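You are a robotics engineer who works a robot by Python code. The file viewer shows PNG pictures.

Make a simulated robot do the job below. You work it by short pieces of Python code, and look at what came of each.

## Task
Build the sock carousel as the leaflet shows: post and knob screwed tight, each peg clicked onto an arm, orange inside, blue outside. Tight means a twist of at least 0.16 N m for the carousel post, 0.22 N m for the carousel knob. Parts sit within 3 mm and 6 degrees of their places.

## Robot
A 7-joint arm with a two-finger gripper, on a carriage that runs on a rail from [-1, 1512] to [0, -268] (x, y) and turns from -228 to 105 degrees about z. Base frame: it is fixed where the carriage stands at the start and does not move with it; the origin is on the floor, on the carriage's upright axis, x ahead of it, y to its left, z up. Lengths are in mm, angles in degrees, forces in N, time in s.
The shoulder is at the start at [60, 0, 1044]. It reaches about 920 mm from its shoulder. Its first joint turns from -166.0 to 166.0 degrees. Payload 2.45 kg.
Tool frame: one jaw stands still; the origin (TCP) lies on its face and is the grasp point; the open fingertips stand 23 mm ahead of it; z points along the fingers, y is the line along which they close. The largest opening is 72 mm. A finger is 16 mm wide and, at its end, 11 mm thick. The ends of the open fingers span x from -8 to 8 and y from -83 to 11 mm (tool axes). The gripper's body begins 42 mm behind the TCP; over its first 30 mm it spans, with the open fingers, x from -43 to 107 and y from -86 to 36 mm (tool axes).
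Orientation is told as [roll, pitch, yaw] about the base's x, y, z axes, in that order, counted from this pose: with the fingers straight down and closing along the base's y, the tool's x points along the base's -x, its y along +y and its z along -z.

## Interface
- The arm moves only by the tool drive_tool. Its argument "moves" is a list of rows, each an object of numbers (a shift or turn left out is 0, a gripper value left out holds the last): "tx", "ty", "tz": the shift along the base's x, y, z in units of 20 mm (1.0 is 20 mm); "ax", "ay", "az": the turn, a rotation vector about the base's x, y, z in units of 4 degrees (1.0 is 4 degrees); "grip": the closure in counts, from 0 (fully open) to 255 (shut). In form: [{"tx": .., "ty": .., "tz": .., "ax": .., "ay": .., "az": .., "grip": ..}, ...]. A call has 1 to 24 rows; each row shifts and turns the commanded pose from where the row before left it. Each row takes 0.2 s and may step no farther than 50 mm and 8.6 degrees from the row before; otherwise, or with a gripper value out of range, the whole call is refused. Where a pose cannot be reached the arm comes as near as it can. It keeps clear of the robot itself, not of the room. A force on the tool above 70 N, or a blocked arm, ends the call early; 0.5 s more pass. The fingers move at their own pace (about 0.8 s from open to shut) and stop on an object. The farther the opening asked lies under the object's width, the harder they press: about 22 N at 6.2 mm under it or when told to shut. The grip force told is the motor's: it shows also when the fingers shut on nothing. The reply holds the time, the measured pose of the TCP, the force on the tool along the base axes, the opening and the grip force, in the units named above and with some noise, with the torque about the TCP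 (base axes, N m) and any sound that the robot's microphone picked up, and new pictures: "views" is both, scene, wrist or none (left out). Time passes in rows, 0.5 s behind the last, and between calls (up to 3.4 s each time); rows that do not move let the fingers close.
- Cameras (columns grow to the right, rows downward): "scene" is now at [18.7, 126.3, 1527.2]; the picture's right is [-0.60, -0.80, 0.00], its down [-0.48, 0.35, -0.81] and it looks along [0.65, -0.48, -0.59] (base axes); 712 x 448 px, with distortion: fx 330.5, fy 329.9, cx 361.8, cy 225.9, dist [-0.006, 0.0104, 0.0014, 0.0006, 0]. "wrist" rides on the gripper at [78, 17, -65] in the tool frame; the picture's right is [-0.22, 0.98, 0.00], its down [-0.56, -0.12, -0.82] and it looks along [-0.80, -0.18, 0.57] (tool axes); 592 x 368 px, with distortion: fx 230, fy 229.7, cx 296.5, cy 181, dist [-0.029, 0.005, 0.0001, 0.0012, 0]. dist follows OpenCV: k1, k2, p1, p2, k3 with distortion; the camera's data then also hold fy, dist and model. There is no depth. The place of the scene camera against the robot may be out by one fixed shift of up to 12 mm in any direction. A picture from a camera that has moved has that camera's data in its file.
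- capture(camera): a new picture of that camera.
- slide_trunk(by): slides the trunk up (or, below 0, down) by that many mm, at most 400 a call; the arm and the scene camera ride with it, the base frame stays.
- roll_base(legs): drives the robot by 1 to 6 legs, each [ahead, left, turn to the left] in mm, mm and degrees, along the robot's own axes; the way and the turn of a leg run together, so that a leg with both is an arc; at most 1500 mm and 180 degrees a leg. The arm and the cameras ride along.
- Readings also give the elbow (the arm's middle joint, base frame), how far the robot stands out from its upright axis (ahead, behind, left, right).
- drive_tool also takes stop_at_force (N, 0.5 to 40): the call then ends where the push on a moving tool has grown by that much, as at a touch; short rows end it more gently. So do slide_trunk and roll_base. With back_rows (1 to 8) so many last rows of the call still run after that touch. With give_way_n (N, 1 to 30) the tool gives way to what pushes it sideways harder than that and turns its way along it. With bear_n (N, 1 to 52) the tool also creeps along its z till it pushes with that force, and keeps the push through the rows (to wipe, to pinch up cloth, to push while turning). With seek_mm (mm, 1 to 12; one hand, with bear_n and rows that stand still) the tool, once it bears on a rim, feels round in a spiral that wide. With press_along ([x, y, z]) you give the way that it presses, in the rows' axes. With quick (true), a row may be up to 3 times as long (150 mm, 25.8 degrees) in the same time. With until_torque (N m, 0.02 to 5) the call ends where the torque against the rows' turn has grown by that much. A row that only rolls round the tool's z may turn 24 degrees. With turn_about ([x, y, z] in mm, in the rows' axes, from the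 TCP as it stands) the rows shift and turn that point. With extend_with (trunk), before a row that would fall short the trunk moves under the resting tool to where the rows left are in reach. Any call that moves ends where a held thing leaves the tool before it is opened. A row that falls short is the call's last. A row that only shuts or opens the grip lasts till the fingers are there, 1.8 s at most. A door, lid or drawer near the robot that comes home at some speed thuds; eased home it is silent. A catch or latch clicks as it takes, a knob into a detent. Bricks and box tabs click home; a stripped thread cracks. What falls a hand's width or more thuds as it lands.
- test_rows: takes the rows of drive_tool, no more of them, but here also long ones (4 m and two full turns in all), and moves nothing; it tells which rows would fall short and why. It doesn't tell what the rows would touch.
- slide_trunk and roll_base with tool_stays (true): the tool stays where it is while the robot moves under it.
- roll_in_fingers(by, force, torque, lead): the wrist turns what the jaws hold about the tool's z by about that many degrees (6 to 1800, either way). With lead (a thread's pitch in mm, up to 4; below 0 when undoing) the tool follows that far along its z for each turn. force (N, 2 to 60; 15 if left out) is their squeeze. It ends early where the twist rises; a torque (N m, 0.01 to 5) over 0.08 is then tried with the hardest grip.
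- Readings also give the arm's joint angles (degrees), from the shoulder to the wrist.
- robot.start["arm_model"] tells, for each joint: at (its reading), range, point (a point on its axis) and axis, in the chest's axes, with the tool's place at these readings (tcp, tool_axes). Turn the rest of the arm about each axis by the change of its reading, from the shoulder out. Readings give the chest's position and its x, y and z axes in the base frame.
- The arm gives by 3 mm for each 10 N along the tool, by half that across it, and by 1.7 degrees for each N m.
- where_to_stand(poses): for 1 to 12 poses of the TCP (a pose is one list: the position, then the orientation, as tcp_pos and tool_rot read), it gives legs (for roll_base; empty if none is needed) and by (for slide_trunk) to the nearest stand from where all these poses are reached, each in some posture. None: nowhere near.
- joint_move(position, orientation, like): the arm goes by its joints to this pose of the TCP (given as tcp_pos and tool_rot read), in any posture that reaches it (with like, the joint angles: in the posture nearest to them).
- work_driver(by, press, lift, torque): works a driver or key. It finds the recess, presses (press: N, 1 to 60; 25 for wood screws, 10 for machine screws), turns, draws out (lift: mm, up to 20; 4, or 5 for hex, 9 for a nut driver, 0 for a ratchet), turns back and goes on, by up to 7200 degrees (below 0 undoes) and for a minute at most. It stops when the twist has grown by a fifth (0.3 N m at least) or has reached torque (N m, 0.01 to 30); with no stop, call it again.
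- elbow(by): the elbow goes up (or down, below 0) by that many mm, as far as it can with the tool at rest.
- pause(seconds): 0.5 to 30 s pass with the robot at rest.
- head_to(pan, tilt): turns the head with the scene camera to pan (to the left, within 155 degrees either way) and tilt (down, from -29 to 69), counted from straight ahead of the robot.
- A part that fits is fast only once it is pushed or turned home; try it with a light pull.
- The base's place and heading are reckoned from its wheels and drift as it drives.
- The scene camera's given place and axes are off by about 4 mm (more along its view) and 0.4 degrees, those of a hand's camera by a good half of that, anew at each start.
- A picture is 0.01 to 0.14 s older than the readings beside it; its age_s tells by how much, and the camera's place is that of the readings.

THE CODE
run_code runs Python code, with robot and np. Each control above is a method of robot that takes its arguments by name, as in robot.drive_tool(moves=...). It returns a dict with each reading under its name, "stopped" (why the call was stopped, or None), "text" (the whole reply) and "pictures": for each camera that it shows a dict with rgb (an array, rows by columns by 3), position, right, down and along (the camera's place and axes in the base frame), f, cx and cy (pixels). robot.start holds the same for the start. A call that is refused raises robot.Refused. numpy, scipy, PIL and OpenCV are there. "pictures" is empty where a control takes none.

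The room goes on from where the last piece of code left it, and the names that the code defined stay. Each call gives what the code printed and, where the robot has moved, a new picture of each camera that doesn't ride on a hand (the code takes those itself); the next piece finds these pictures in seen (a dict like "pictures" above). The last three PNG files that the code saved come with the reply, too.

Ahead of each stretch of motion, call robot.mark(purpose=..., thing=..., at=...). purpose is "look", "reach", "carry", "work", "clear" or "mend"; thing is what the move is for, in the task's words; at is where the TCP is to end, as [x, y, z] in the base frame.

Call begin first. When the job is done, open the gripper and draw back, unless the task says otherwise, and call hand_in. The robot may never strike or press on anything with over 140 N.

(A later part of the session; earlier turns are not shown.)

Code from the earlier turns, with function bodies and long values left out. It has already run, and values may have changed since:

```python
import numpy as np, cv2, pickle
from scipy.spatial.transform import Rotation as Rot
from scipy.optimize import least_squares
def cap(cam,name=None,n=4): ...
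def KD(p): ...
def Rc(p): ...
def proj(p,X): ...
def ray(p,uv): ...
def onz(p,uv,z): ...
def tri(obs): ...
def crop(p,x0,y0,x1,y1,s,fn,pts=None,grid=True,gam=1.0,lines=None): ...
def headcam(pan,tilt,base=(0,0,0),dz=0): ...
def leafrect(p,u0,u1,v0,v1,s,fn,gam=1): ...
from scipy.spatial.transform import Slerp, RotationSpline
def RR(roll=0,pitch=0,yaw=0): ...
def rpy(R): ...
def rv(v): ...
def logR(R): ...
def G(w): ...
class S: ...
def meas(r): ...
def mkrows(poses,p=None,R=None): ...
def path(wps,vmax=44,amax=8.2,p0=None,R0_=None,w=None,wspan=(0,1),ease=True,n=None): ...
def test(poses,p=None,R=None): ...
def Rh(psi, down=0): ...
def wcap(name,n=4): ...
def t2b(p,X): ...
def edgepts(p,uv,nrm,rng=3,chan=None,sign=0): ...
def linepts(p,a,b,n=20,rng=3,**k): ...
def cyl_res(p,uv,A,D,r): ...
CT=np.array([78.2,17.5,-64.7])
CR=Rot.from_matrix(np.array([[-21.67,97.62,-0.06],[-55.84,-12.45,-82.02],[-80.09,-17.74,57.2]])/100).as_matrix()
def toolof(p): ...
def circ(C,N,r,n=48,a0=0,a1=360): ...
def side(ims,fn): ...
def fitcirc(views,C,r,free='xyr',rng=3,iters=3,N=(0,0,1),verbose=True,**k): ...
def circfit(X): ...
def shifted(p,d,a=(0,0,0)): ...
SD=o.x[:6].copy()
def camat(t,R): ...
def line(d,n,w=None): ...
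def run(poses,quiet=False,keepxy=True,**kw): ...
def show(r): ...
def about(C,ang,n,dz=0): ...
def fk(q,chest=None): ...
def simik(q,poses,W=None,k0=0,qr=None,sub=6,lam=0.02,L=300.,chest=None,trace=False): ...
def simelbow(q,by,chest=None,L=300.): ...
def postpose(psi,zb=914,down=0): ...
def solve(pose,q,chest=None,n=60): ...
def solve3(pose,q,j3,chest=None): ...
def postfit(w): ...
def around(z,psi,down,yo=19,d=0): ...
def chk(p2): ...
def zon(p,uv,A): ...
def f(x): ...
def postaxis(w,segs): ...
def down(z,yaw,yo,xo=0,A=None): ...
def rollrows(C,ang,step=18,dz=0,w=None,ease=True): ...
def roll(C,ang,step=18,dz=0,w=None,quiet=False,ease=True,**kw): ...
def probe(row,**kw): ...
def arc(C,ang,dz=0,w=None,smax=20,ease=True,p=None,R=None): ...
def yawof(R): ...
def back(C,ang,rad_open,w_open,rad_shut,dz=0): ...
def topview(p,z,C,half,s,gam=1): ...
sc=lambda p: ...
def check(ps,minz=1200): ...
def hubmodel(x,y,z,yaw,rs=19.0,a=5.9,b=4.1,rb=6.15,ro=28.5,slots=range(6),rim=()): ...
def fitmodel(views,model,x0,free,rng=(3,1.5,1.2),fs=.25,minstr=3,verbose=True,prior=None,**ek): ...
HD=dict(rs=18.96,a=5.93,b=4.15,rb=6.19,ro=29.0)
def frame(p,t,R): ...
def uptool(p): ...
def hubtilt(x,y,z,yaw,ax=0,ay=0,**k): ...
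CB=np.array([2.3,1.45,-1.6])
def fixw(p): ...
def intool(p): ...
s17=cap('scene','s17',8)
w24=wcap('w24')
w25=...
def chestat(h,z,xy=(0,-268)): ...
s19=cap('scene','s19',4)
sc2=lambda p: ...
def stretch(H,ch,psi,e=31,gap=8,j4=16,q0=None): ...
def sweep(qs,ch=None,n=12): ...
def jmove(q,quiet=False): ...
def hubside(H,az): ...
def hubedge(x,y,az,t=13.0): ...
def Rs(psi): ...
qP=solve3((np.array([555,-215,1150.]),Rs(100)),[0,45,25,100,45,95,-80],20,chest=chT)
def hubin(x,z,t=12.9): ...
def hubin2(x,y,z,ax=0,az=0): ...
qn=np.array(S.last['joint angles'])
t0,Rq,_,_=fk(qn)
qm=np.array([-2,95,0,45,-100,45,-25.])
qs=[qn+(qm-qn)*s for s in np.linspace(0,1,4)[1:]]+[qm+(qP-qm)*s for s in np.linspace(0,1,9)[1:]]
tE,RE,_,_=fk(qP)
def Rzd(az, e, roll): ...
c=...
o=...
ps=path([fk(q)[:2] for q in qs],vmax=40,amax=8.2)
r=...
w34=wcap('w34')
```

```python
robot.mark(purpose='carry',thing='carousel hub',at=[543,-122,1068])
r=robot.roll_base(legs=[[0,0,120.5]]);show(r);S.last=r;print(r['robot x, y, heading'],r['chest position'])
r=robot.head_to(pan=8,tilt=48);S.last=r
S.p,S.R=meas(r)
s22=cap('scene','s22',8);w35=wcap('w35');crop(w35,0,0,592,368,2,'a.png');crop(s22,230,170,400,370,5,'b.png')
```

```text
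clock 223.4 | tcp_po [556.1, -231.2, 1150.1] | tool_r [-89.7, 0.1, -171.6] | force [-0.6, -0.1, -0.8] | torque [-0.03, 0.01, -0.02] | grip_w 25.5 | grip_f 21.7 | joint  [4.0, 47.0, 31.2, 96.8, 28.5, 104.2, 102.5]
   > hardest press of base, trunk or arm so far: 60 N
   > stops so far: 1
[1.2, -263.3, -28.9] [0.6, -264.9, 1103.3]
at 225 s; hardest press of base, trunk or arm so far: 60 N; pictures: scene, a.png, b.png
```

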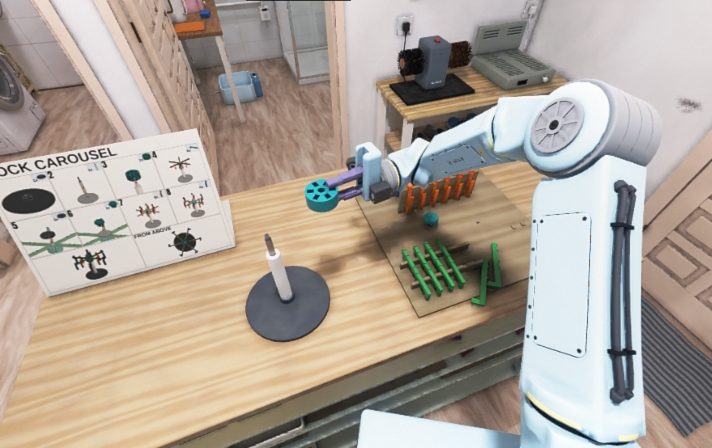

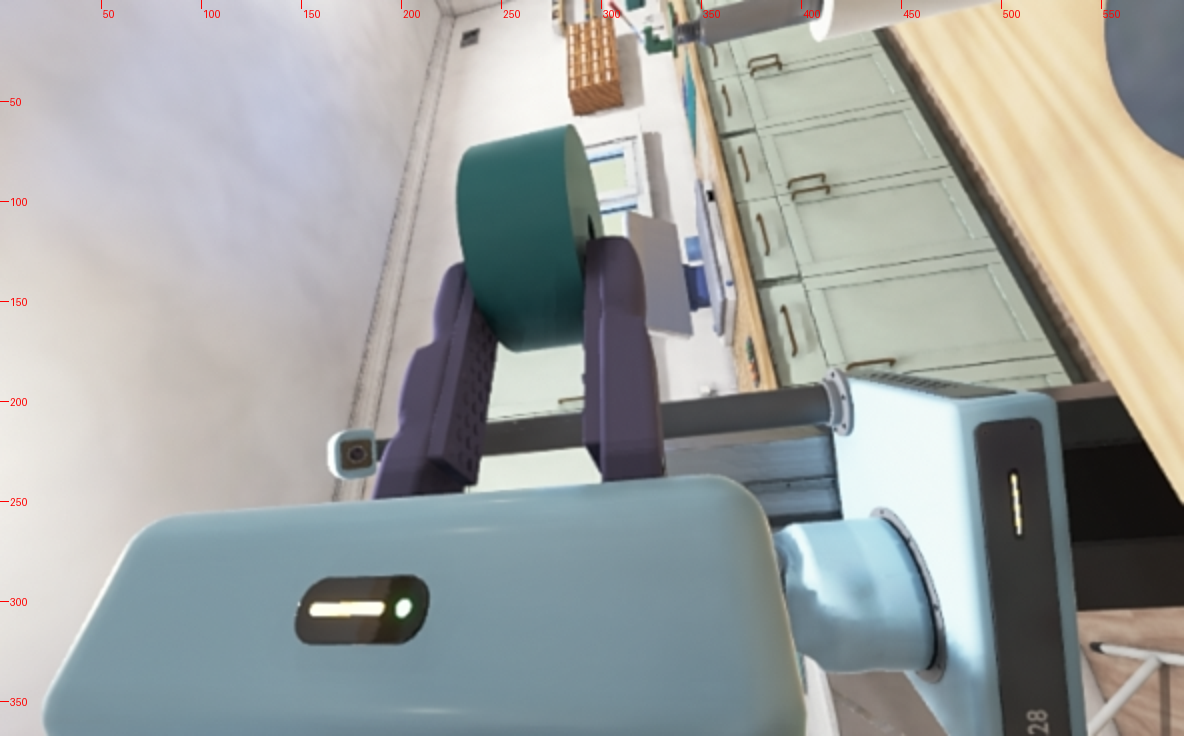

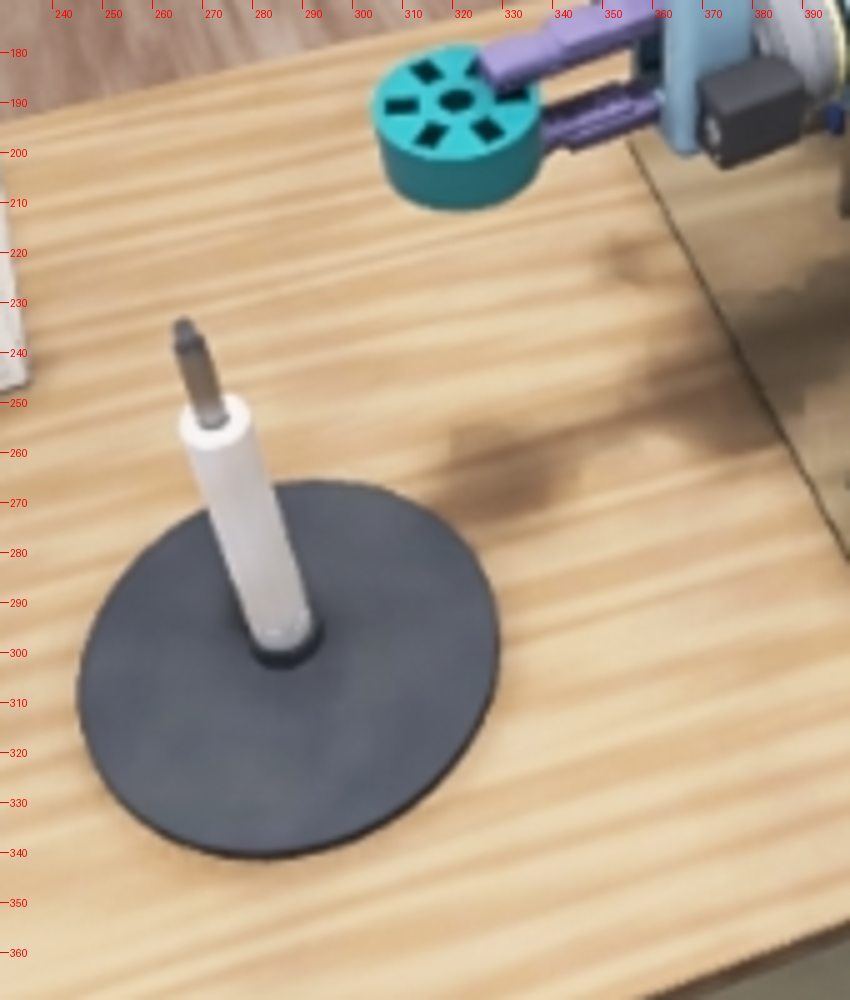

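```python
sc=lambda p:shifted(p,rv([0,0,-1.8])@SD[:3],SD[3:])
q22=sc(s22);f35=fixw(w35)
x,e=fitcirc([(q22,[(-100,-30),(30,110)])],[537,-88,886.6],94.1,free='xy',rng=4)
x,e=fitcirc([(shifted(s17,SD[:3],SD[3:]),[(-100,-30),(30,110)])],[537,-88,886.6],94.1,free='xy',rng=4)
print(tri([(q22,(266,234.7)),(f35,(337,17))]))
ht=f35['t']+f35['R']@[-1.8,-25.6,34.8];print(ht,onz(q22,[(320.9,189.6)],ht[2]))
sl=onz(q22,[(314.7,183.7),(309.8,190.7),(315.5,196.8),(327,195.5)],ht[2]);hc=onz(q22,[(320.9,189.6)],ht[2]);print(np.degrees(np.arctan2(*(sl-hc)[:,1::-1].T)),np.linalg.norm(sl-hc,axis=1))
print(np.degrees(np.arctan2(f35['R'][1,2],f35['R'][0,2])))
crop(w35,320,0,460,50,9,'a.png')
```

```text
{'x': 535.27, 'y': -89.54, 'z': 886.6, 'r': 94.1} rms 0.13 38
{'x': 535.67, 'y': -89.17, 'z': 886.6, 'r': 94.1} rms 0.11 38
(array([ 536.34,  -88.18, 1113.91]), [array([-0.63, -0.76]), array([1.62, 1.65])])
[ 549.55 -196.78 1175.66] [ 545.48 -197.35 1175.66]
[  17.6    78.01  136.82 -162.8 ] [19.54 18.87 19.52 18.74]
98.14438701499216
at 225 s; hardest press of base, trunk or arm so far: 60 N; pictures: a.png
```

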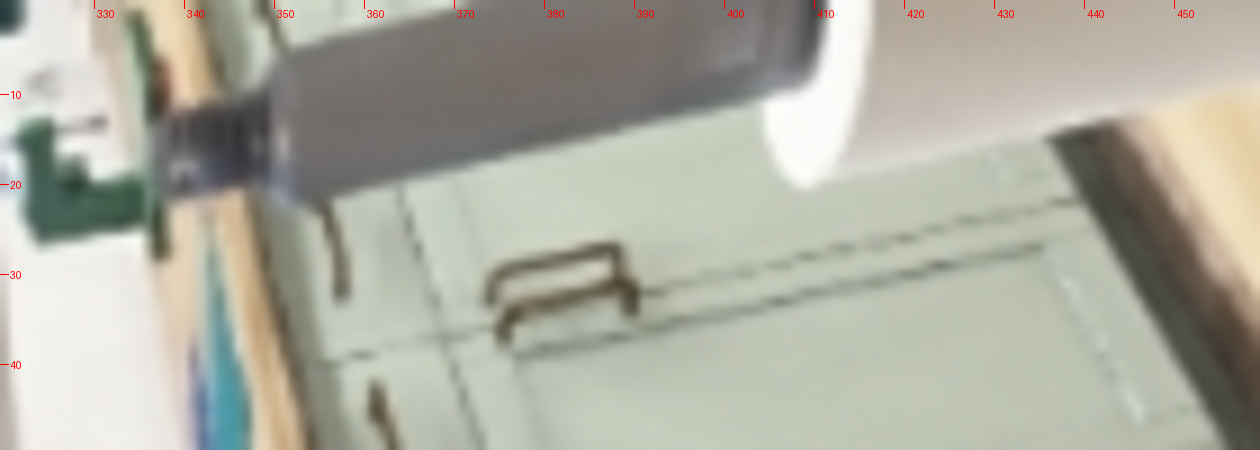

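```python
POST=np.array([536.9,-88.0]);S.p=(S.p+f35['t'])/2;S.R=f35['R']
HI=np.array([-1.8,0.2,34.8]);Rh1=Rs(110.7)
tg=(np.r_[POST,1128]-Rh1@HI,Rh1)
ps=path([(tg[0]+[3,-25,8],Rs(108)),tg],vmax=25)
if check(ps):
    r=run(ps);print(r['elbow'])
    w36=wcap('w36');f36=fixw(w36);s23=cap('scene','s23',8)
    a=crop(w36,220,40,480,200,4,None,lines=[proj(f36,circ([*POST,z],[0,0,1],r_)) for z,r_ in((1061.5,13),(1105.5,6),(1117,3.3))]);b=crop(s23,240,195,310,280,8,None);side([a,b],'a.png')
```

```text
rows 6 end q [ -8.  52.  33.  93.  27. 102. 105.] | margins [156.  66. 114.  50. 135.  60.  67.] | min|j6| 102.0 | elbow z 1328.0 | err 0.0
clock 226.3 | tcp_po [550.5, -120.5, 1127.4] | tool_r [-89.5, 0.0, -159.3] | force [0.7, 0.4, -0.4] | torque [0.0, -0.02, 0.01] | grip_w 25.5 | grip_f 22.2 | joint  [-8.8, 51.6, 32.5, 92.4, 27.3, 102.1, 104.7]
   > joints allow a turn about the tool's z of: [120.0, -360.0]
   > hardest press of base, trunk or arm so far: 60 N
   > stops so far: 1
   err [-0.38 -0.58 -0.8 ] [-0.47 -0.18 -0.  ]
[376.8, -392.2, 1332.5]
at 226 s; hardest press of base, trunk or arm so far: 60 N; pictures: scene, a.png
```

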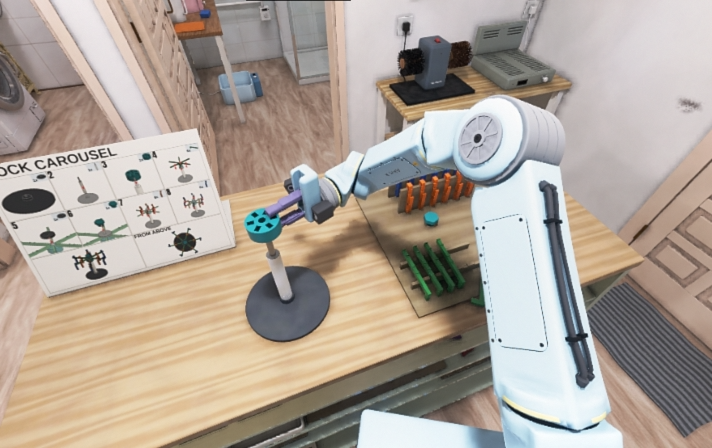

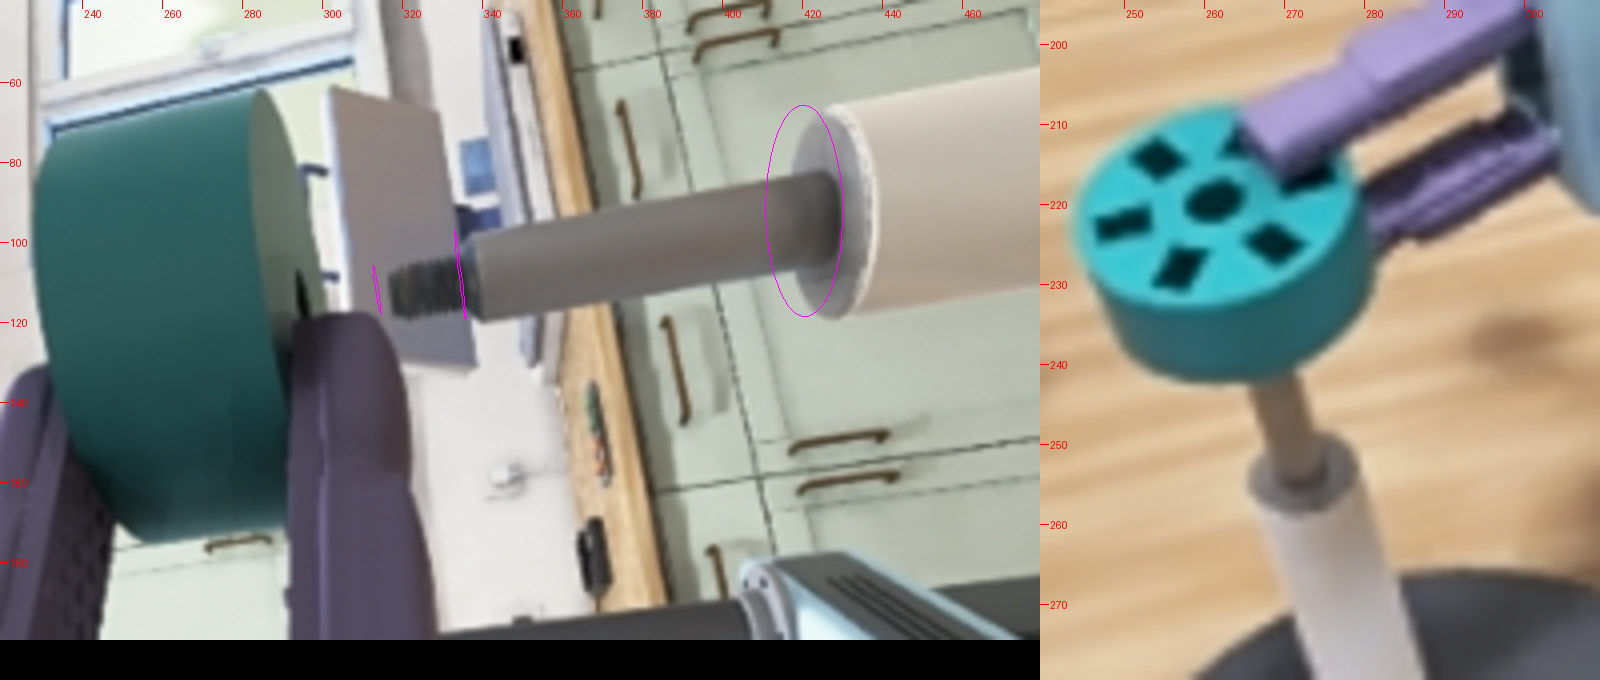

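```python
c=intool(w36)
E=np.vstack([linepts(w36,(343,97),(414,83.5),rng=2),linepts(w36,(343,119),(414,107.5),rng=2)])
Ew=np.vstack([linepts(w36,(440,63.5),(478,56),rng=3),linepts(w36,(438,117),(478,111),rng=3)])
up=f36['R'].T@[0,0,1]
for Ei,r_ in ((E,6),(Ew,13)):
    o=least_squares(lambda x:cyl_res(c,Ei,np.array([x[0],0,x[1]]),up,r_),[-2,35],loss='soft_l1',f_scale=.1);print(o.x,np.std(o.fun))
hi,e=fitmodel([(c,{},lambda uv,P:(uv[:,0]<289)|(uv[:,1]<115))],hubin2,dict(x=-1.8,y=.2,z=34.8,ax=0,az=0),['x','y','z'],minstr=2)
q23=sc(s23)
print(onz(q23,[(261.3,219.3)],1152.7),onz(q22,[(266,234.7)],1115),onz(q22,[(272.5,253.5)],1058))
print(f36['t']+f36['R']@HI,f36['t']-S.p,logR(f36['R']@S.R.T))
```

```text
[-3.4  37.93] 0.08223398886064259
[-2.4  37.17] 0.08233862081785742
{'x': -1.79, 'y': 0.17, 'z': 34.99} med 0.14 n 37
[ 534.72  -89.44 1152.7 ] [ 533.11  -89.03 1115.  ] [ 535.4  -89.4 1058. ]
[ 538.48  -90.89 1127.29] [ 1.55 -2.9  -0.43] [-0.4  -0.24 -0.05]
at 226 s; hardest press of base, trunk or arm so far: 60 N; pictures: none, as the robot has not moved
```

```python
Rn=rv([0.4,0.2,0])@S.R;p=S.p+[0.3,0.6,0]+S.R@HI-Rn@HI
ps=[(p+[0,0,-4],Rn)]+[(p+[0,0,-4-4*i],Rn) for i in range(1,18)]
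r=run(ps,stop_at_force=6);print(r['elbow'])
w37=wcap('w37');crop(w37,200,40,480,220,4,'a.png')
```

```text
clock 230.1 | tcp_po [551.0, -118.4, 1071.7] | tool_r [-90.7, 0.0, -158.9] | force [-1.3, -3.3, 0.2] | torque [0.02, 0.0, 0.11] | grip_w 25.5 | grip_f 22.5 | joint  [-9.2, 58.2, 32.3, 91.9, 26.2, 99.4, 101.4]
   > joints allow a turn about the tool's z of: [120.0, -360.0]
   > hardest press of base, trunk or arm so far: 60 N
   > stops so far: 1
   > stopped in row 17: the force on the tool changed by as much as was asked; the commanded pose now lies on the row's line, as far along as the tool got
   err [-0.18  0.92  0.  ] [0.25 0.05 0.4 ]
[401.0, -396.7, 1289.2]
at 230 s; hardest press of base, trunk or arm so far: 60 N; pictures: scene, a.png
```

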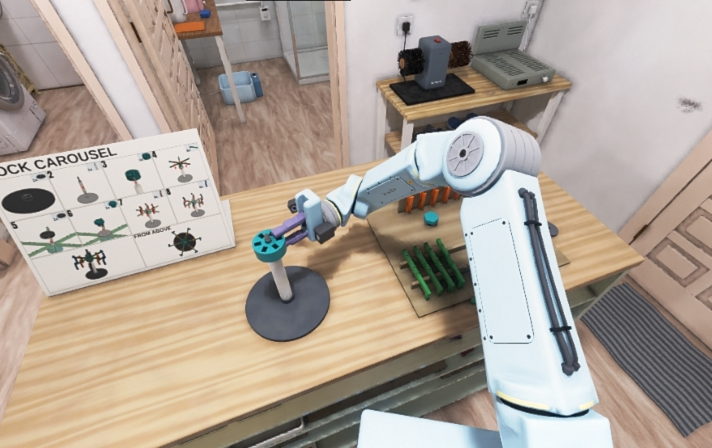

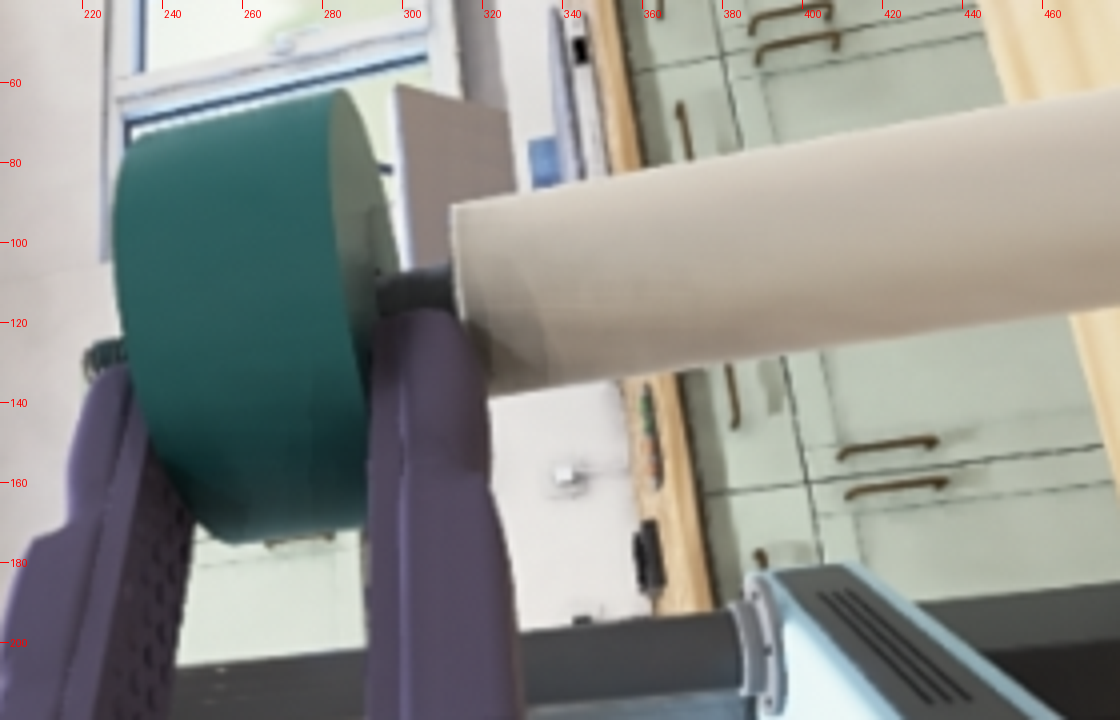

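```python
robot.mark(purpose='clear',thing='carousel hub',at=(S.p-S.R[:,2]*50+[0,0,-15]).round().tolist())
z=S.R[:,2];p=S.p.copy()
ps=[(p+[0,-.4,.5],S.R,33),(p-z*4+[0,0,.5],S.R),(p-z*5+[0,0,-4],S.R,40),(p-z*5.5+[0,0,-10],S.R,44),(p-z*7+[0,0,-16],S.R,48),(p-z*16+[0,0,-18],S.R),(p-z*32+[0,0,-18],S.R)]
r=run(ps)
w38=wcap('w38');crop(w38,160,0,480,220,4,'a.png');s24=cap('scene','s24',8);crop(s24,240,215,320,300,9,'b.png')
```

```text
clock 232.0 | tcp_po [564.6, -149.9, 1052.9] | tool_r [-90.7, 0.0, -158.9] | force [0.4, -0.1, -0.5] | torque [0.01, -0.02, 0.01] | grip_w 47.7 | grip_f 0.1 | joint  [-7.1, 61.1, 31.6, 88.4, 21.5, 103.0, 100.5]
   > joints allow a turn about the tool's z of: [120.0, -350.0]
   > hardest press of base, trunk or arm so far: 60 N
   > stops so far: 1
   err [ 2.1  -0.65 -0.55] [0.25 0.05 0.4 ]
at 232 s; hardest press of base, trunk or arm so far: 60 N; pictures: scene, a.png, b.png
```

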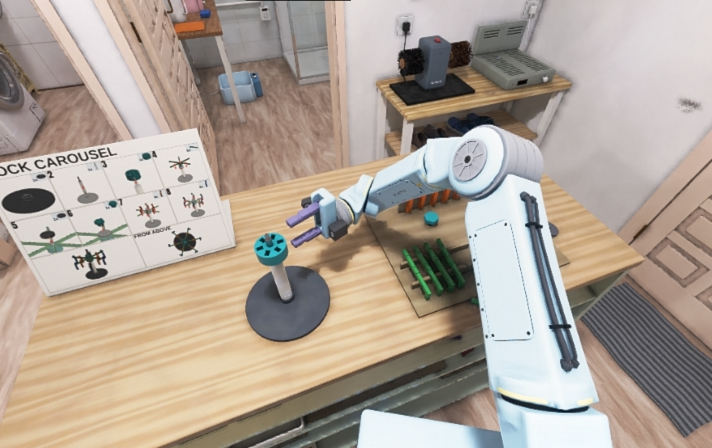

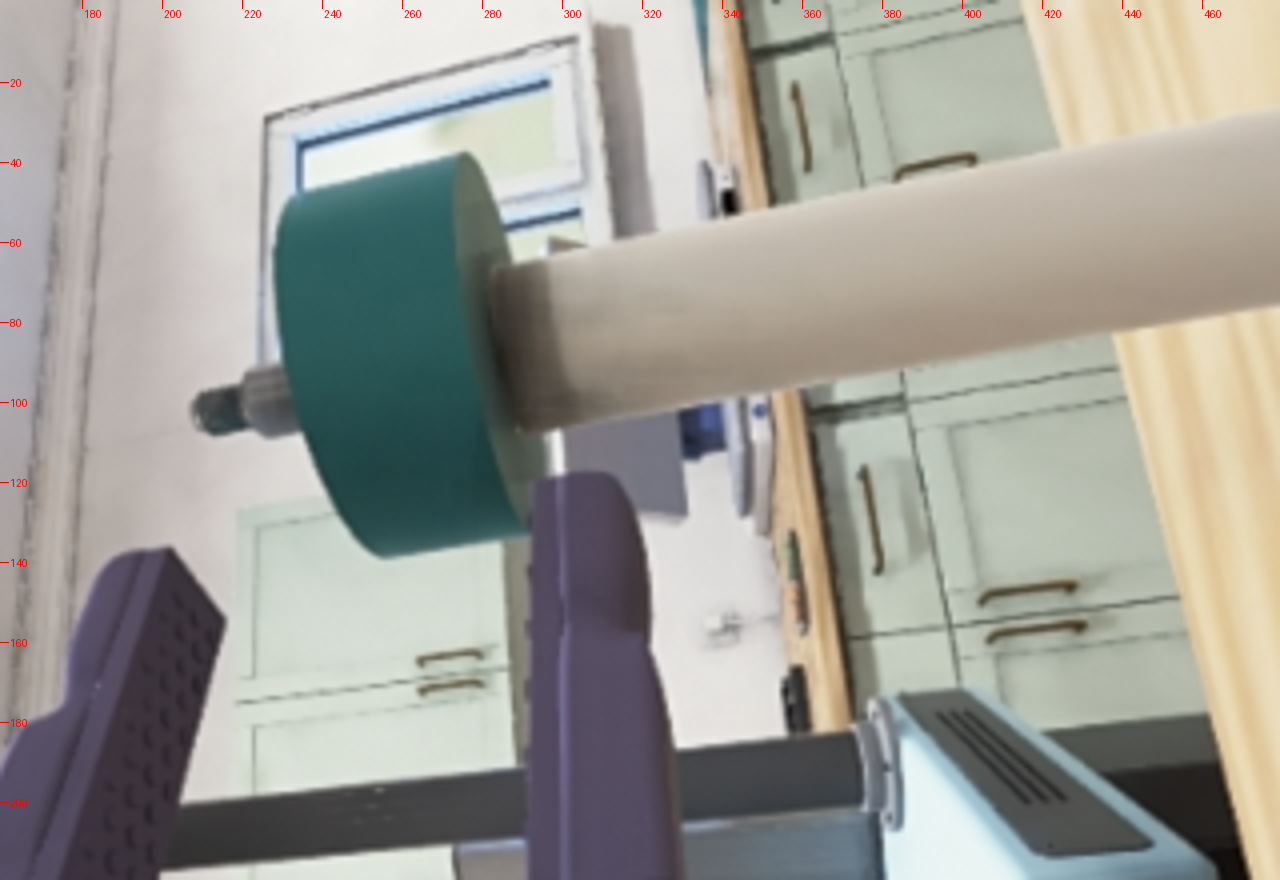

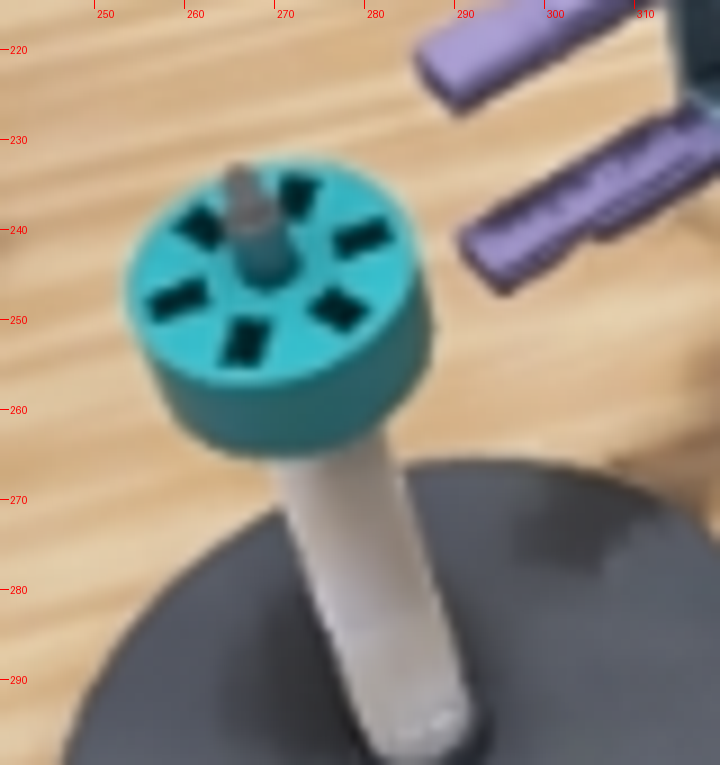

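```python
ZH=1084.5
q24=sc(s24)
hx,e=fitmodel([(q24,dict(slots=[0,1,2,3,4,5],rim=np.arange(-100,100,8)),None)],hubtilt,dict(x=535,y=-89.3,z=ZH,yaw=32,ax=0,ay=0,**{**HD,'rb':0}),['x','y','yaw'],rng=(2,1.2,1))
f25=fixw(w25);f24=fixw(w24)
side([topview(f25,894,[440,-580],100,4),topview(f24,894,[440,-580],100,4)],'a.png')
side([topview(q22,894,[440,-580],100,4),topview(sc(s19),894,[440,-580],100,4)],'b.png')
```

```text
{'x': 535.3, 'y': -89.36, 'yaw': 35.05} med 0.09 n 121
at 232 s; hardest press of base, trunk or arm so far: 60 N; pictures: a.png, b.png
```

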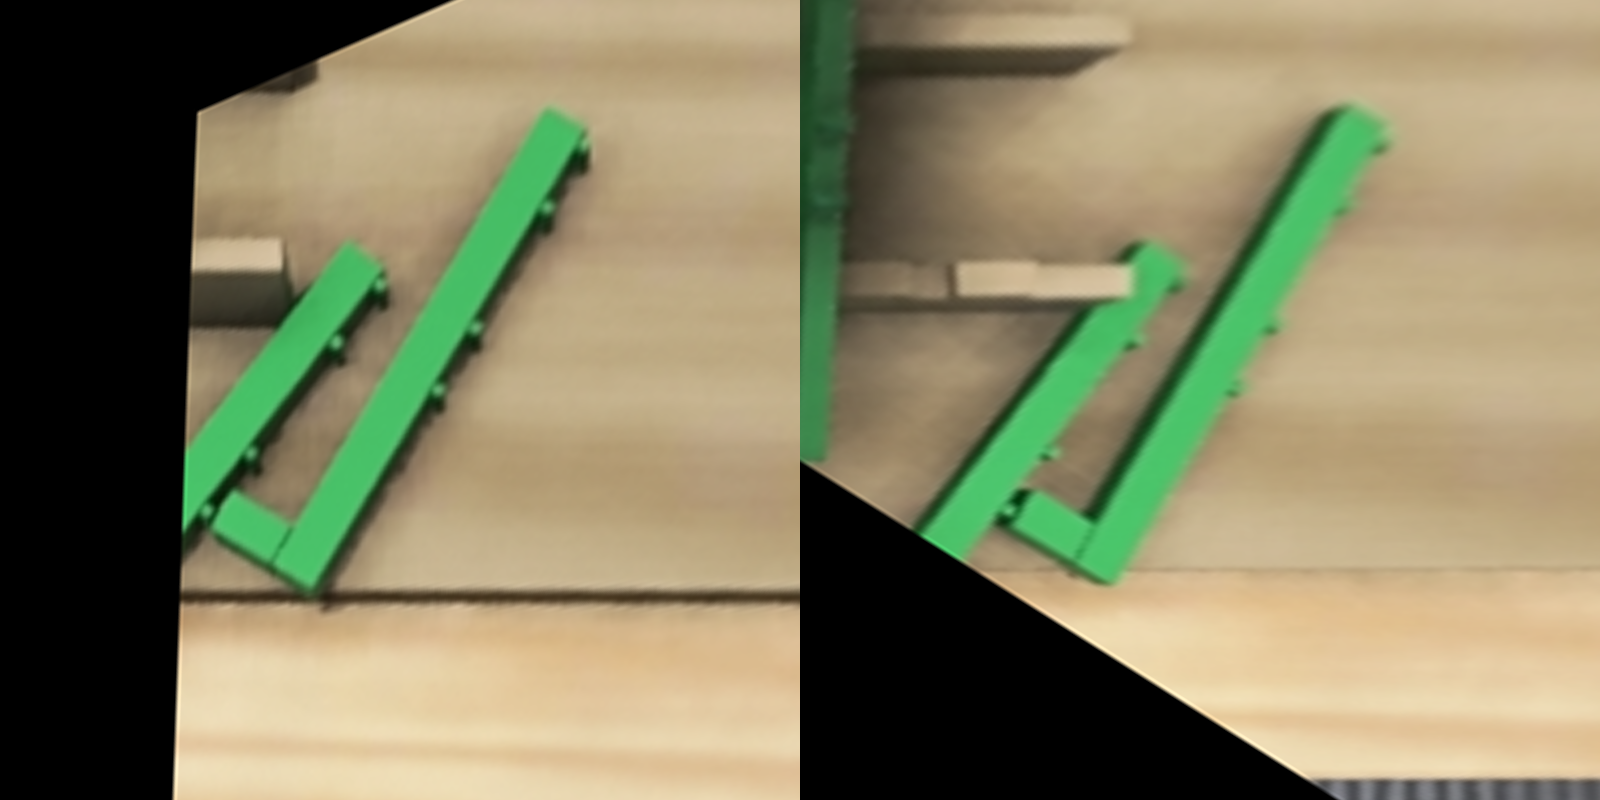

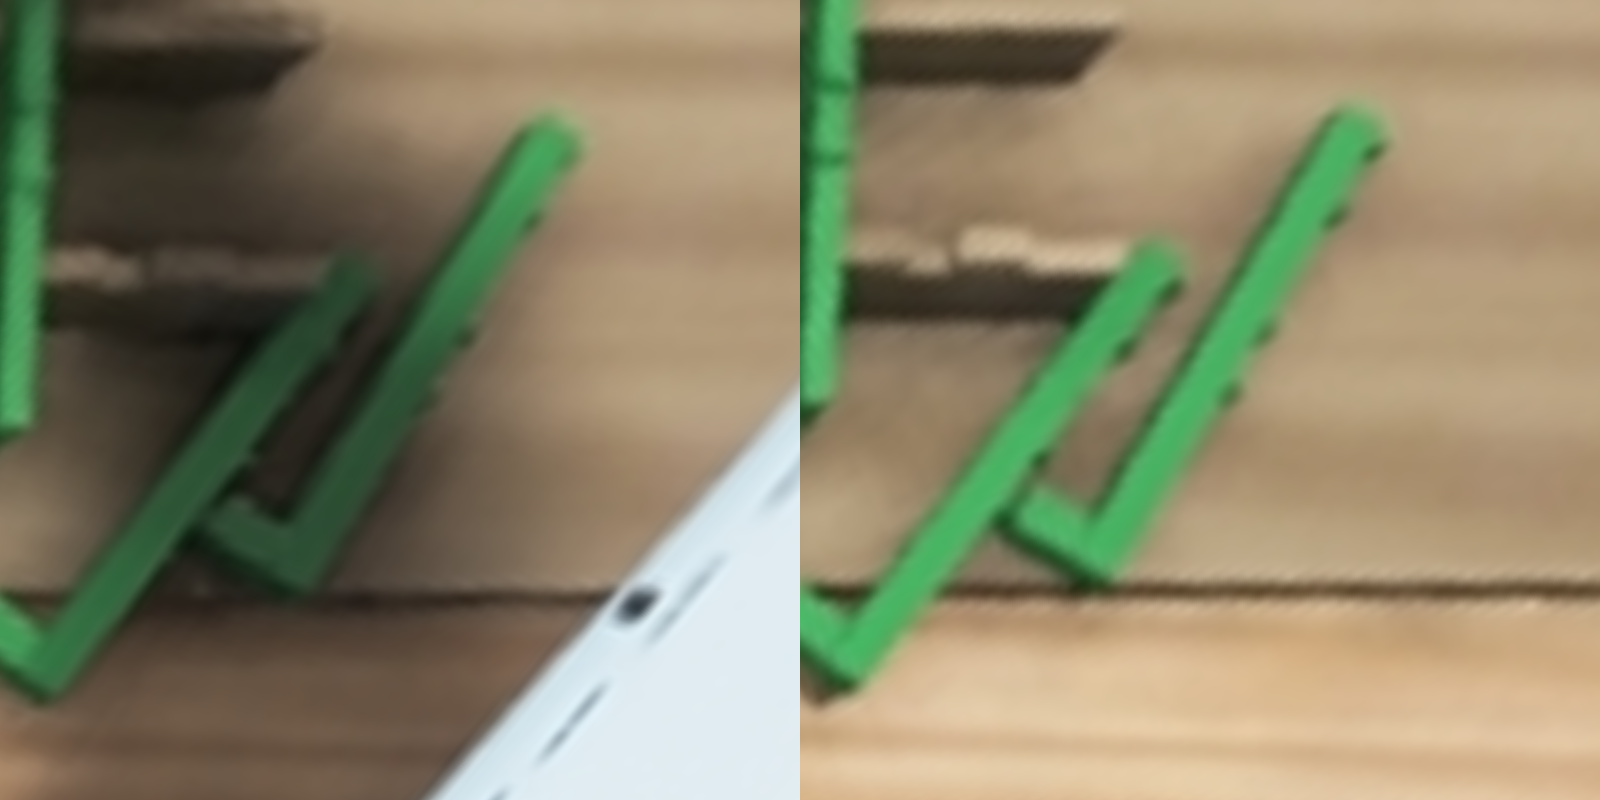

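```python
def lying(root,az,s=30,yo=7.5,z=912):
    """tool pose over an arm lying on its side; root = top corner of the root end"""
    R=RR(0,0,az);u=np.array([np.cos(np.radians(az)),np.sin(np.radians(az))]);n=np.array([-u[1],u[0]])
    return (np.r_[np.array(root)+u*s+n*(6+yo),z],R)
def jpath(q0,q1,n=8): return [fk(np.array(q0)+(np.array(q1)-q0)*s)[:2] for s in np.linspace(0,1,n+1)[1:]]
tgB=lying([367.5,-492.5],-38.3,yo=12,z=955)
qn=np.array(S.last['joint angles']);qB=solve3(tgB,[0,40,0,110,0,40,-25],0);print(qB)
for t,R in jpath(qn,qB): print(t.round(0),R[:,2],R[:,1])
for ph in (155,215):
    R=Rs(ph-90);u=np.array([np.cos(np.radians(ph)),np.sin(np.radians(ph)),0])
    print(ph,solve3((np.r_[POST,1125]+u*43-R[:,2]*18,R),[0,45,25,100,45,95,90],25))
jp=jpath(qn,qB)
wps=[(S.p+[0,-35,25],S.R),(np.array([500,-300,1100.]),jp[2][1]),(np.array([440,-420,1050.]),jp[5][1]),tgB]
ps=path(wps,w=26,wspan=(.3,.9));check(ps)
```

```text
[  1.41  32.45   0.   126.05  -6.28  24.9    1.8 ]
[ 545. -179. 1019.] [-0.35  0.91 -0.22] [ 0.31 -0.11 -0.95]
[ 527. -217.  988.] [-0.33  0.84 -0.44] [ 0.58 -0.18 -0.79]
[ 509. -263.  964.] [-0.3   0.73 -0.62] [ 0.8  -0.17 -0.58]
[ 490. -312.  948.] [-0.25  0.59 -0.77] [ 0.93 -0.06 -0.35]
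[ 470. -363.  940.] [-0.2   0.44 -0.88] [ 0.98  0.12 -0.16]
[ 449. -412.  939.] [-0.14  0.29 -0.95] [ 0.94  0.35 -0.03]
[ 426. -457.  944.] [-0.07  0.14 -0.99] [0.81 0.58 0.02]
[ 402. -497.  955.] [ 0. -0. -1.] [ 0.62  0.78 -0.  ]
155 [-15.25  33.84  25.   133.89  95.7   83.93  71.42]
215 [-14.72  50.23  25.    92.23  12.12 121.2   91.69]
rows 21 end q [ 24.  36.  29. 126. -46.  31.  37.] | margins [138.  58. 108.  21. 118.  57.  71.] | min|j6| 31.0 | elbow z 1280.0 | err 0.0
at 232 s; hardest press of base, trunk or arm so far: 60 N; pictures: none, as the robot has not moved
```

```python
robot.mark(purpose='reach',thing='carousel arm',at=[400,-500,911])
r=run(ps);print(r['elbow'])
w39=wcap('w39');f39=fixw(w39);crop(w39,0,0,592,368,2,'a.png',gam=.8);topview(f39,894,[425,-545],85,6,.8).save('b.png')
```

```text
clock 236.6 | tcp_po [403.1, -496.4, 953.1] | tool_r [0.1, 0.0, -38.3] | force [-0.3, 0.1, 0.6] | torque [0.01, 0.0, 0.02] | grip_w 26.0 | grip_f 0.1 | joint  [23.3, 35.8, 28.1, 126.0, -45.6, 30.6, 36.6]
   > joints allow a turn about the tool's z of: [310.0, -220.0]
   > hardest press of base, trunk or arm so far: 60 N
   > stops so far: 1
   err [ 0.9   0.57 -1.9 ] [ 0.08 -0.06  0.  ]
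[228.6, -492.5, 1410.4]
at 237 s; hardest press of base, trunk or arm so far: 60 N; pictures: scene, a.png, b.png
```

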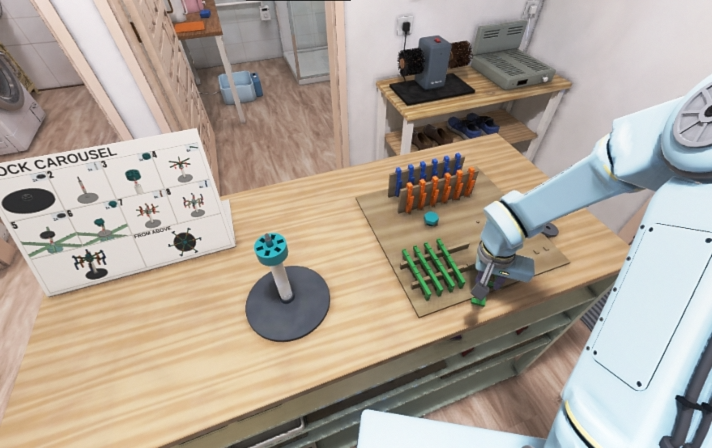

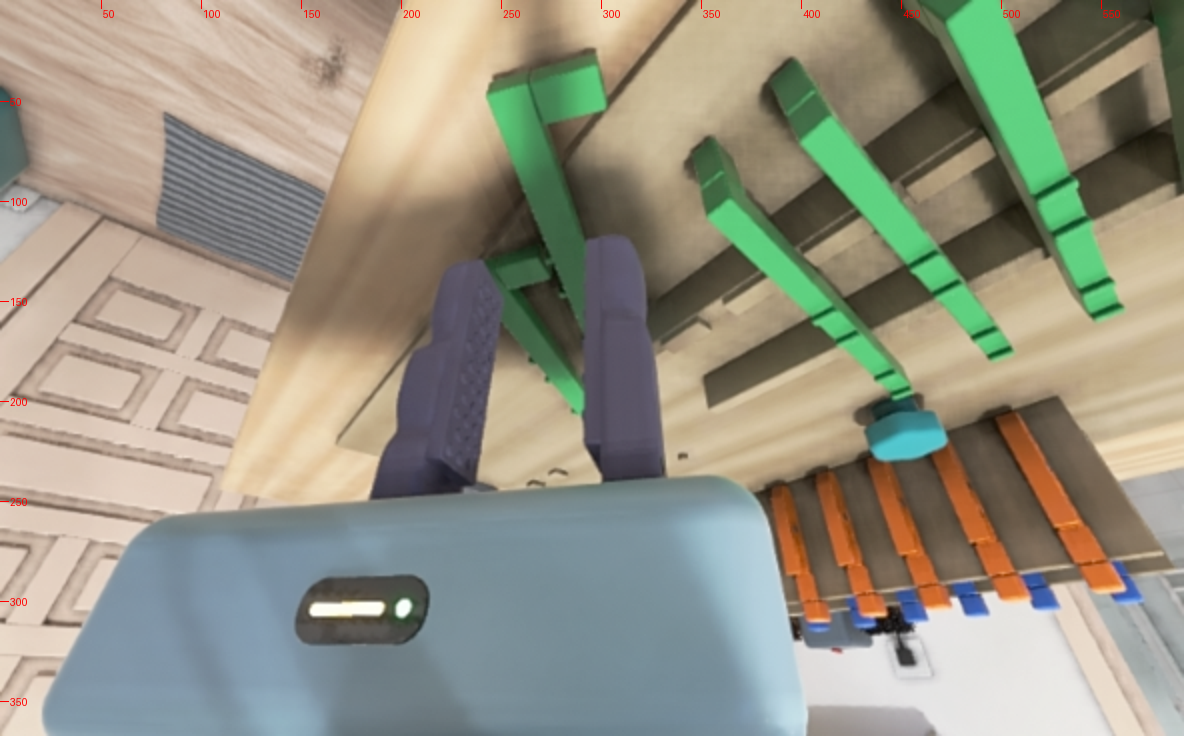

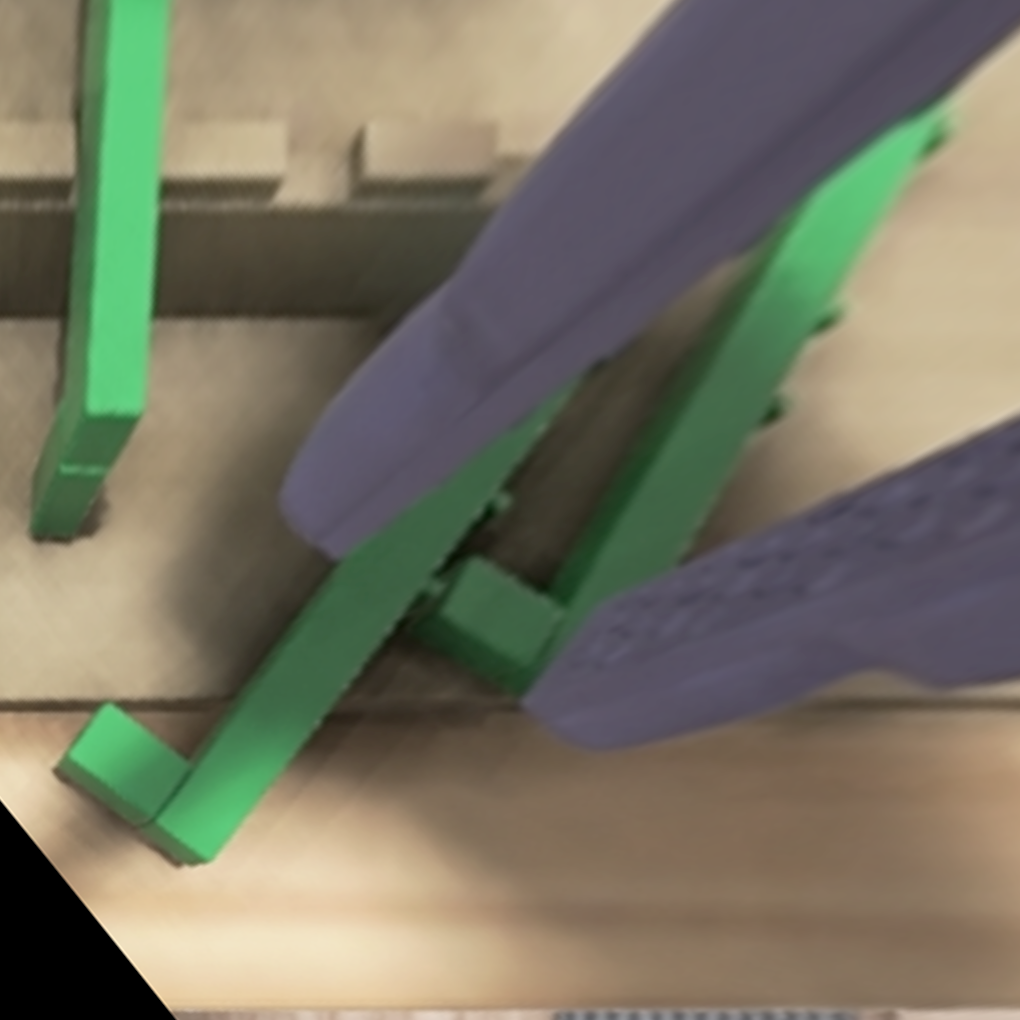

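```python
def boxedges(lo,hi,step=2.5,n=None):
    lo=np.array(lo,float);hi=np.array(hi,float);Pn=[];Tn=[]
    for ax in range(3):
        o=[i for i in range(3) if i!=ax];m=n[ax]
        if m==0: continue
        for a in (lo,hi):
            for b in (lo,hi):
                for t in (np.arange(m)+.5)/m*.8+.1:
                    p=np.zeros(3);p[ax]=lo[ax]+t*(hi[ax]-lo[ax]);p[o[0]]=a[o[0]];p[o[1]]=b[o[1]];Pn.append(p);Tn.append(np.eye(3)[ax])
    return np.array(Pn),np.array(Tn)
def hit(o,X,lo,hi):
    d=X-o;d=np.where(np.abs(d)<1e-9,1e-9,d);t1=(np.array(lo)-o)/d;t2=(np.array(hi)-o)/d
    tn=np.minimum(t1,t2).max(1);tf=np.maximum(t1,t2).min(1);return (tn<tf)&(tn<1)&(tf>0)
def gripmask(p,X,gw,m=1.2):
    """True where the points are not hidden by the gripper; p must hold t,R (tool pose in p's frame)"""
    if 't' not in p: return np.ones(len(X),bool)
    Y=(X-p['t'])@p['R'];o=(np.array(p['position'])-p['t'])@p['R'];h=np.zeros(len(X),bool)
    for lo,hi in (([-8-m,0.1-m*.6,-50],[8+m,14+m,23+m]),([-8-m,-gw-15-m,-50],[8+m,-gw-.1+m*.6,23+m])): h|=hit(o,X=o+(Y-o)*.995,lo=lo,hi=hi)
    uv=proj(p,X);h|=uv[:,1]>236+np.clip(360-uv[:,0],0,400)*.07
    return ~h
def intool(p):
    q=dict(p);q['position']=CT+CB;q['right'],q['down'],q['along']=CR;q['t']=np.zeros(3);q['R']=np.eye(3);return q
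AD=dict(L=134,W=9.0,Hb=11.5,Lt=18,Wt=7.8,St=11.4,s0=0.2)
def armboxes(L,W,Hb,Lt,Wt,St,s0): return [([0,-W/2,0],[L,W/2,Hb],(30,3,4)),([s0,-Wt/2,-Lt],[s0+St,Wt/2,0],(4,3,6))]
def objmodel(boxfn,dimkeys):
    def model(x,y,z,rx,ry,rz,Rb,**d):
        M=rv([rx,ry,rz])@Rb;B=boxfn(**{k:d[k] for k in dimkeys});E=[boxedges(lo,hi,n=n) for lo,hi,n in B]
        return np.vstack([e[0] for e in E])@M.T+[x,y,z],np.vstack([e[1] for e in E])@M.T,M,B
    return model
armmodel=objmodel(armboxes,list(AD))
def fitobj(pics,model,x0,free,extra=None,**k):
    x=dict(x0)
    def mk(p):
        def mask(uv,Pn):
            _,_,M,B=model(**x);T=np.array([x['x'],x['y'],x['z']]);Y=(Pn-T)@M;o=(np.array(p['position'])-T)@M;h=np.zeros(len(Y),bool)
            for lo,hi,_ in B: h|=hit(o,Y,np.array(lo)+.15,np.array(hi)-.15)
            ok=~h&gripmask(p,Pn,p.get('gw',0))
            if extra is not None: ok&=extra(p,uv,Y)
            return ok
        return mask
    rngs=k.pop('rng',(3,1.8,1.2));vb=k.pop('verbose',True)
    for i,rg in enumerate(rngs):
        x,e=fitmodel([(p,{},mk(p)) for p in pics],model,x,free,rng=(rg,),verbose=vb and i==len(rngs)-1,**k)
    return x,e
def posem(x): return np.array([x['x'],x['y'],x['z']]),rv([x['rx'],x['ry'],x['rz']])@x['Rb']
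def pose0(T,M,D): return dict(x=T[0],y=T[1],z=T[2],rx=0,ry=0,rz=0,Rb=M,**D)
def wire(p,model,x):
    _,_,M,B=model(**x);T=np.array([x['x'],x['y'],x['z']]);out=[]
    for lo,hi,_ in B:
        c=lambda i,j,k:T+M@np.array([(lo,hi)[i][0],(lo,hi)[j][1],(lo,hi)[k][2]])
        for a,b in [((0,j,k),(1,j,k)) for j in(0,1) for k in(0,1)]+[((i,0,k),(i,1,k)) for i in(0,1) for k in(0,1)]+[((i,j,0),(i,j,1)) for i in(0,1) for j in(0,1)]:
            out.append(proj(p,np.linspace(c(*a),c(*b),5)))
    return out
def lyingpose(root,az,z=889.5):
    u=np.array([np.cos(np.radians(az)),np.sin(np.radians(az)),0]);h=np.array([u[1],-u[0],0]);M=np.c_[u,np.cross(h,u),h]
    return np.r_[root,z]-h*11.5,M
xB=pose0(*lyingpose([366.3,-494.8],-39),AD)
xA=pose0(*lyingpose([393,-558],-30.5),AD)
xA,e=fitobj([f25,f24,f39],armmodel,xA,['x','y','z','rz'],rng=(3,2,1.5))
xA,e=fitobj([f25,f24],armmodel,xA,['x','y','z','rz','L','Hb','Lt','St'],rng=(1.5,1.2))
xB,e=fitobj([f39],armmodel,xB,['x','y','rz'],rng=(4,2,1.5))
xB,e=fitobj([f39],armmodel,xB,['x','y','rz','Hb','Lt','St','W','Wt'],rng=(2,1.5,1.2))
crop(w39,230,10,320,170,7,'a.png',lines=wire(f39,armmodel,xB),gam=.8)
```

```text
{'x': 398.85, 'y': -548.14, 'z': 889.91, 'rz': -0.33} med 0.32 n 388
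{'x': 399.38, 'y': -548.18, 'z': 889.54, 'rz': -0.29, 'L': 133.49, 'Hb': 11.78, 'Lt': 17.62, 'St': 10.93} med 0.15 n 289
{'x': 373.27, 'y': -485.64, 'rz': 1.15} med 0.27 n 97
{'x': 373.22, 'y': -486.05, 'rz': 1.79, 'Hb': 12.06, 'Lt': 18.42, 'St': 11.19, 'W': 7.46, 'Wt': 7.48} med 0.12 n 97
at 237 s; hardest press of base, trunk or arm so far: 60 N; pictures: a.png
```

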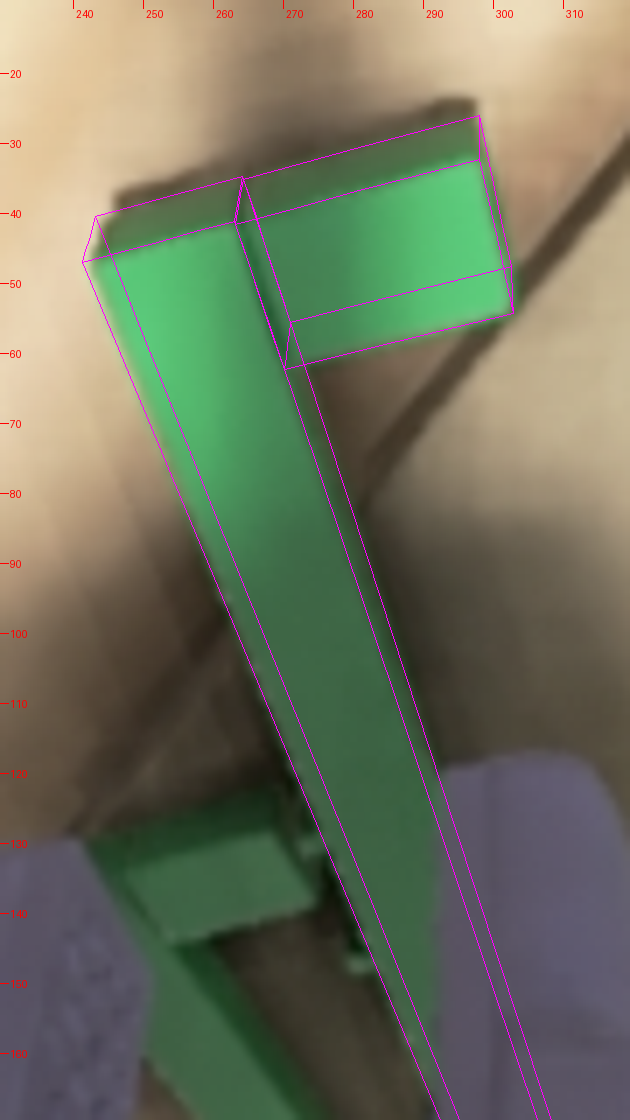

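```python
AD=dict(L=134,W=7.8,Hb=11.9,Lt=18,Wt=7.8,St=11.4,s0=0.1)
xB.update(AD);xB,e=fitobj([f39],armmodel,xB,['x','y','rz'],rng=(2,1.5,1.2))
def goal(f,tp,R):
    """commanded pose that brings the tool (as seen in picture f) to tp,R"""
    return S.p+(tp-f['t']),R@f['R'].T@S.R
T_,M=posem(xB);az=np.degrees(np.arctan2(M[1,0],M[0,0]));Rg=RR(0,0,az)
tp=T_+M@[28,0,-0.9];tp[2]=913
g=goal(f39,tp,Rg);print(g[0],f39['t']-S.p)
r=run(path([(g[0]+Rg[:,1]*1.5+[0,0,14],g[1]),(g[0]+Rg[:,1]*.5+[0,0,2],g[1])],vmax=20,w=21),quiet=True)
r=run([(g[0]+[0,0,-1.5*i],g[1]) for i in range(0,6)],stop_at_force=3)
w40=wcap('w40');f40=fixw(w40);print(f40['t'])
xB2,e=fitobj([f40],armmodel,xB,['x','y','z','rz'],rng=(3,2,1.2));print((posem(xB2)[0]-f40['t'])@f40['R'])
crop(w40,200,40,340,220,5,'a.png',lines=wire(f40,armmodel,xB2),gam=.8)
```

```text
{'x': 373.48, 'y': -485.77, 'rz': 1.31} med 0.17 n 98
[ 395.02 -501.45  915.29] [ 1.16 -0.73 -2.29]
clock 239.2 | tcp_po [396.7, -500.8, 911.6] | tool_r [0.1, -0.3, -37.9] | force [0.2, -0.1, 0.4] | torque [-0.01, -0.05, 0.0] | grip_w 20.8 | grip_f 0.1 | joint  [19.8, 40.4, 22.0, 127.0, -50.7, 23.2, 43.5]
   > joints allow a turn about the tool's z of: [310.0, -230.0]
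   > hardest press of base, trunk or arm so far: 60 N
   > stops so far: 1
   > stopped in row 5: the force on the tool changed by as much as was asked; the commanded pose now lies on the row's line, as far along as the tool got
   err [1.68 0.65 0.  ] [-0.03 -0.4  -0.18]
[ 396.09 -503.24  912.32]
{'x': 373.2, 'y': -487.36, 'z': 891.2, 'rz': 1.32} med 0.23 n 70
[27.82 -1.56 21.11]
at 239 s; hardest press of base, trunk or arm so far: 60 N; pictures: scene, a.png
```

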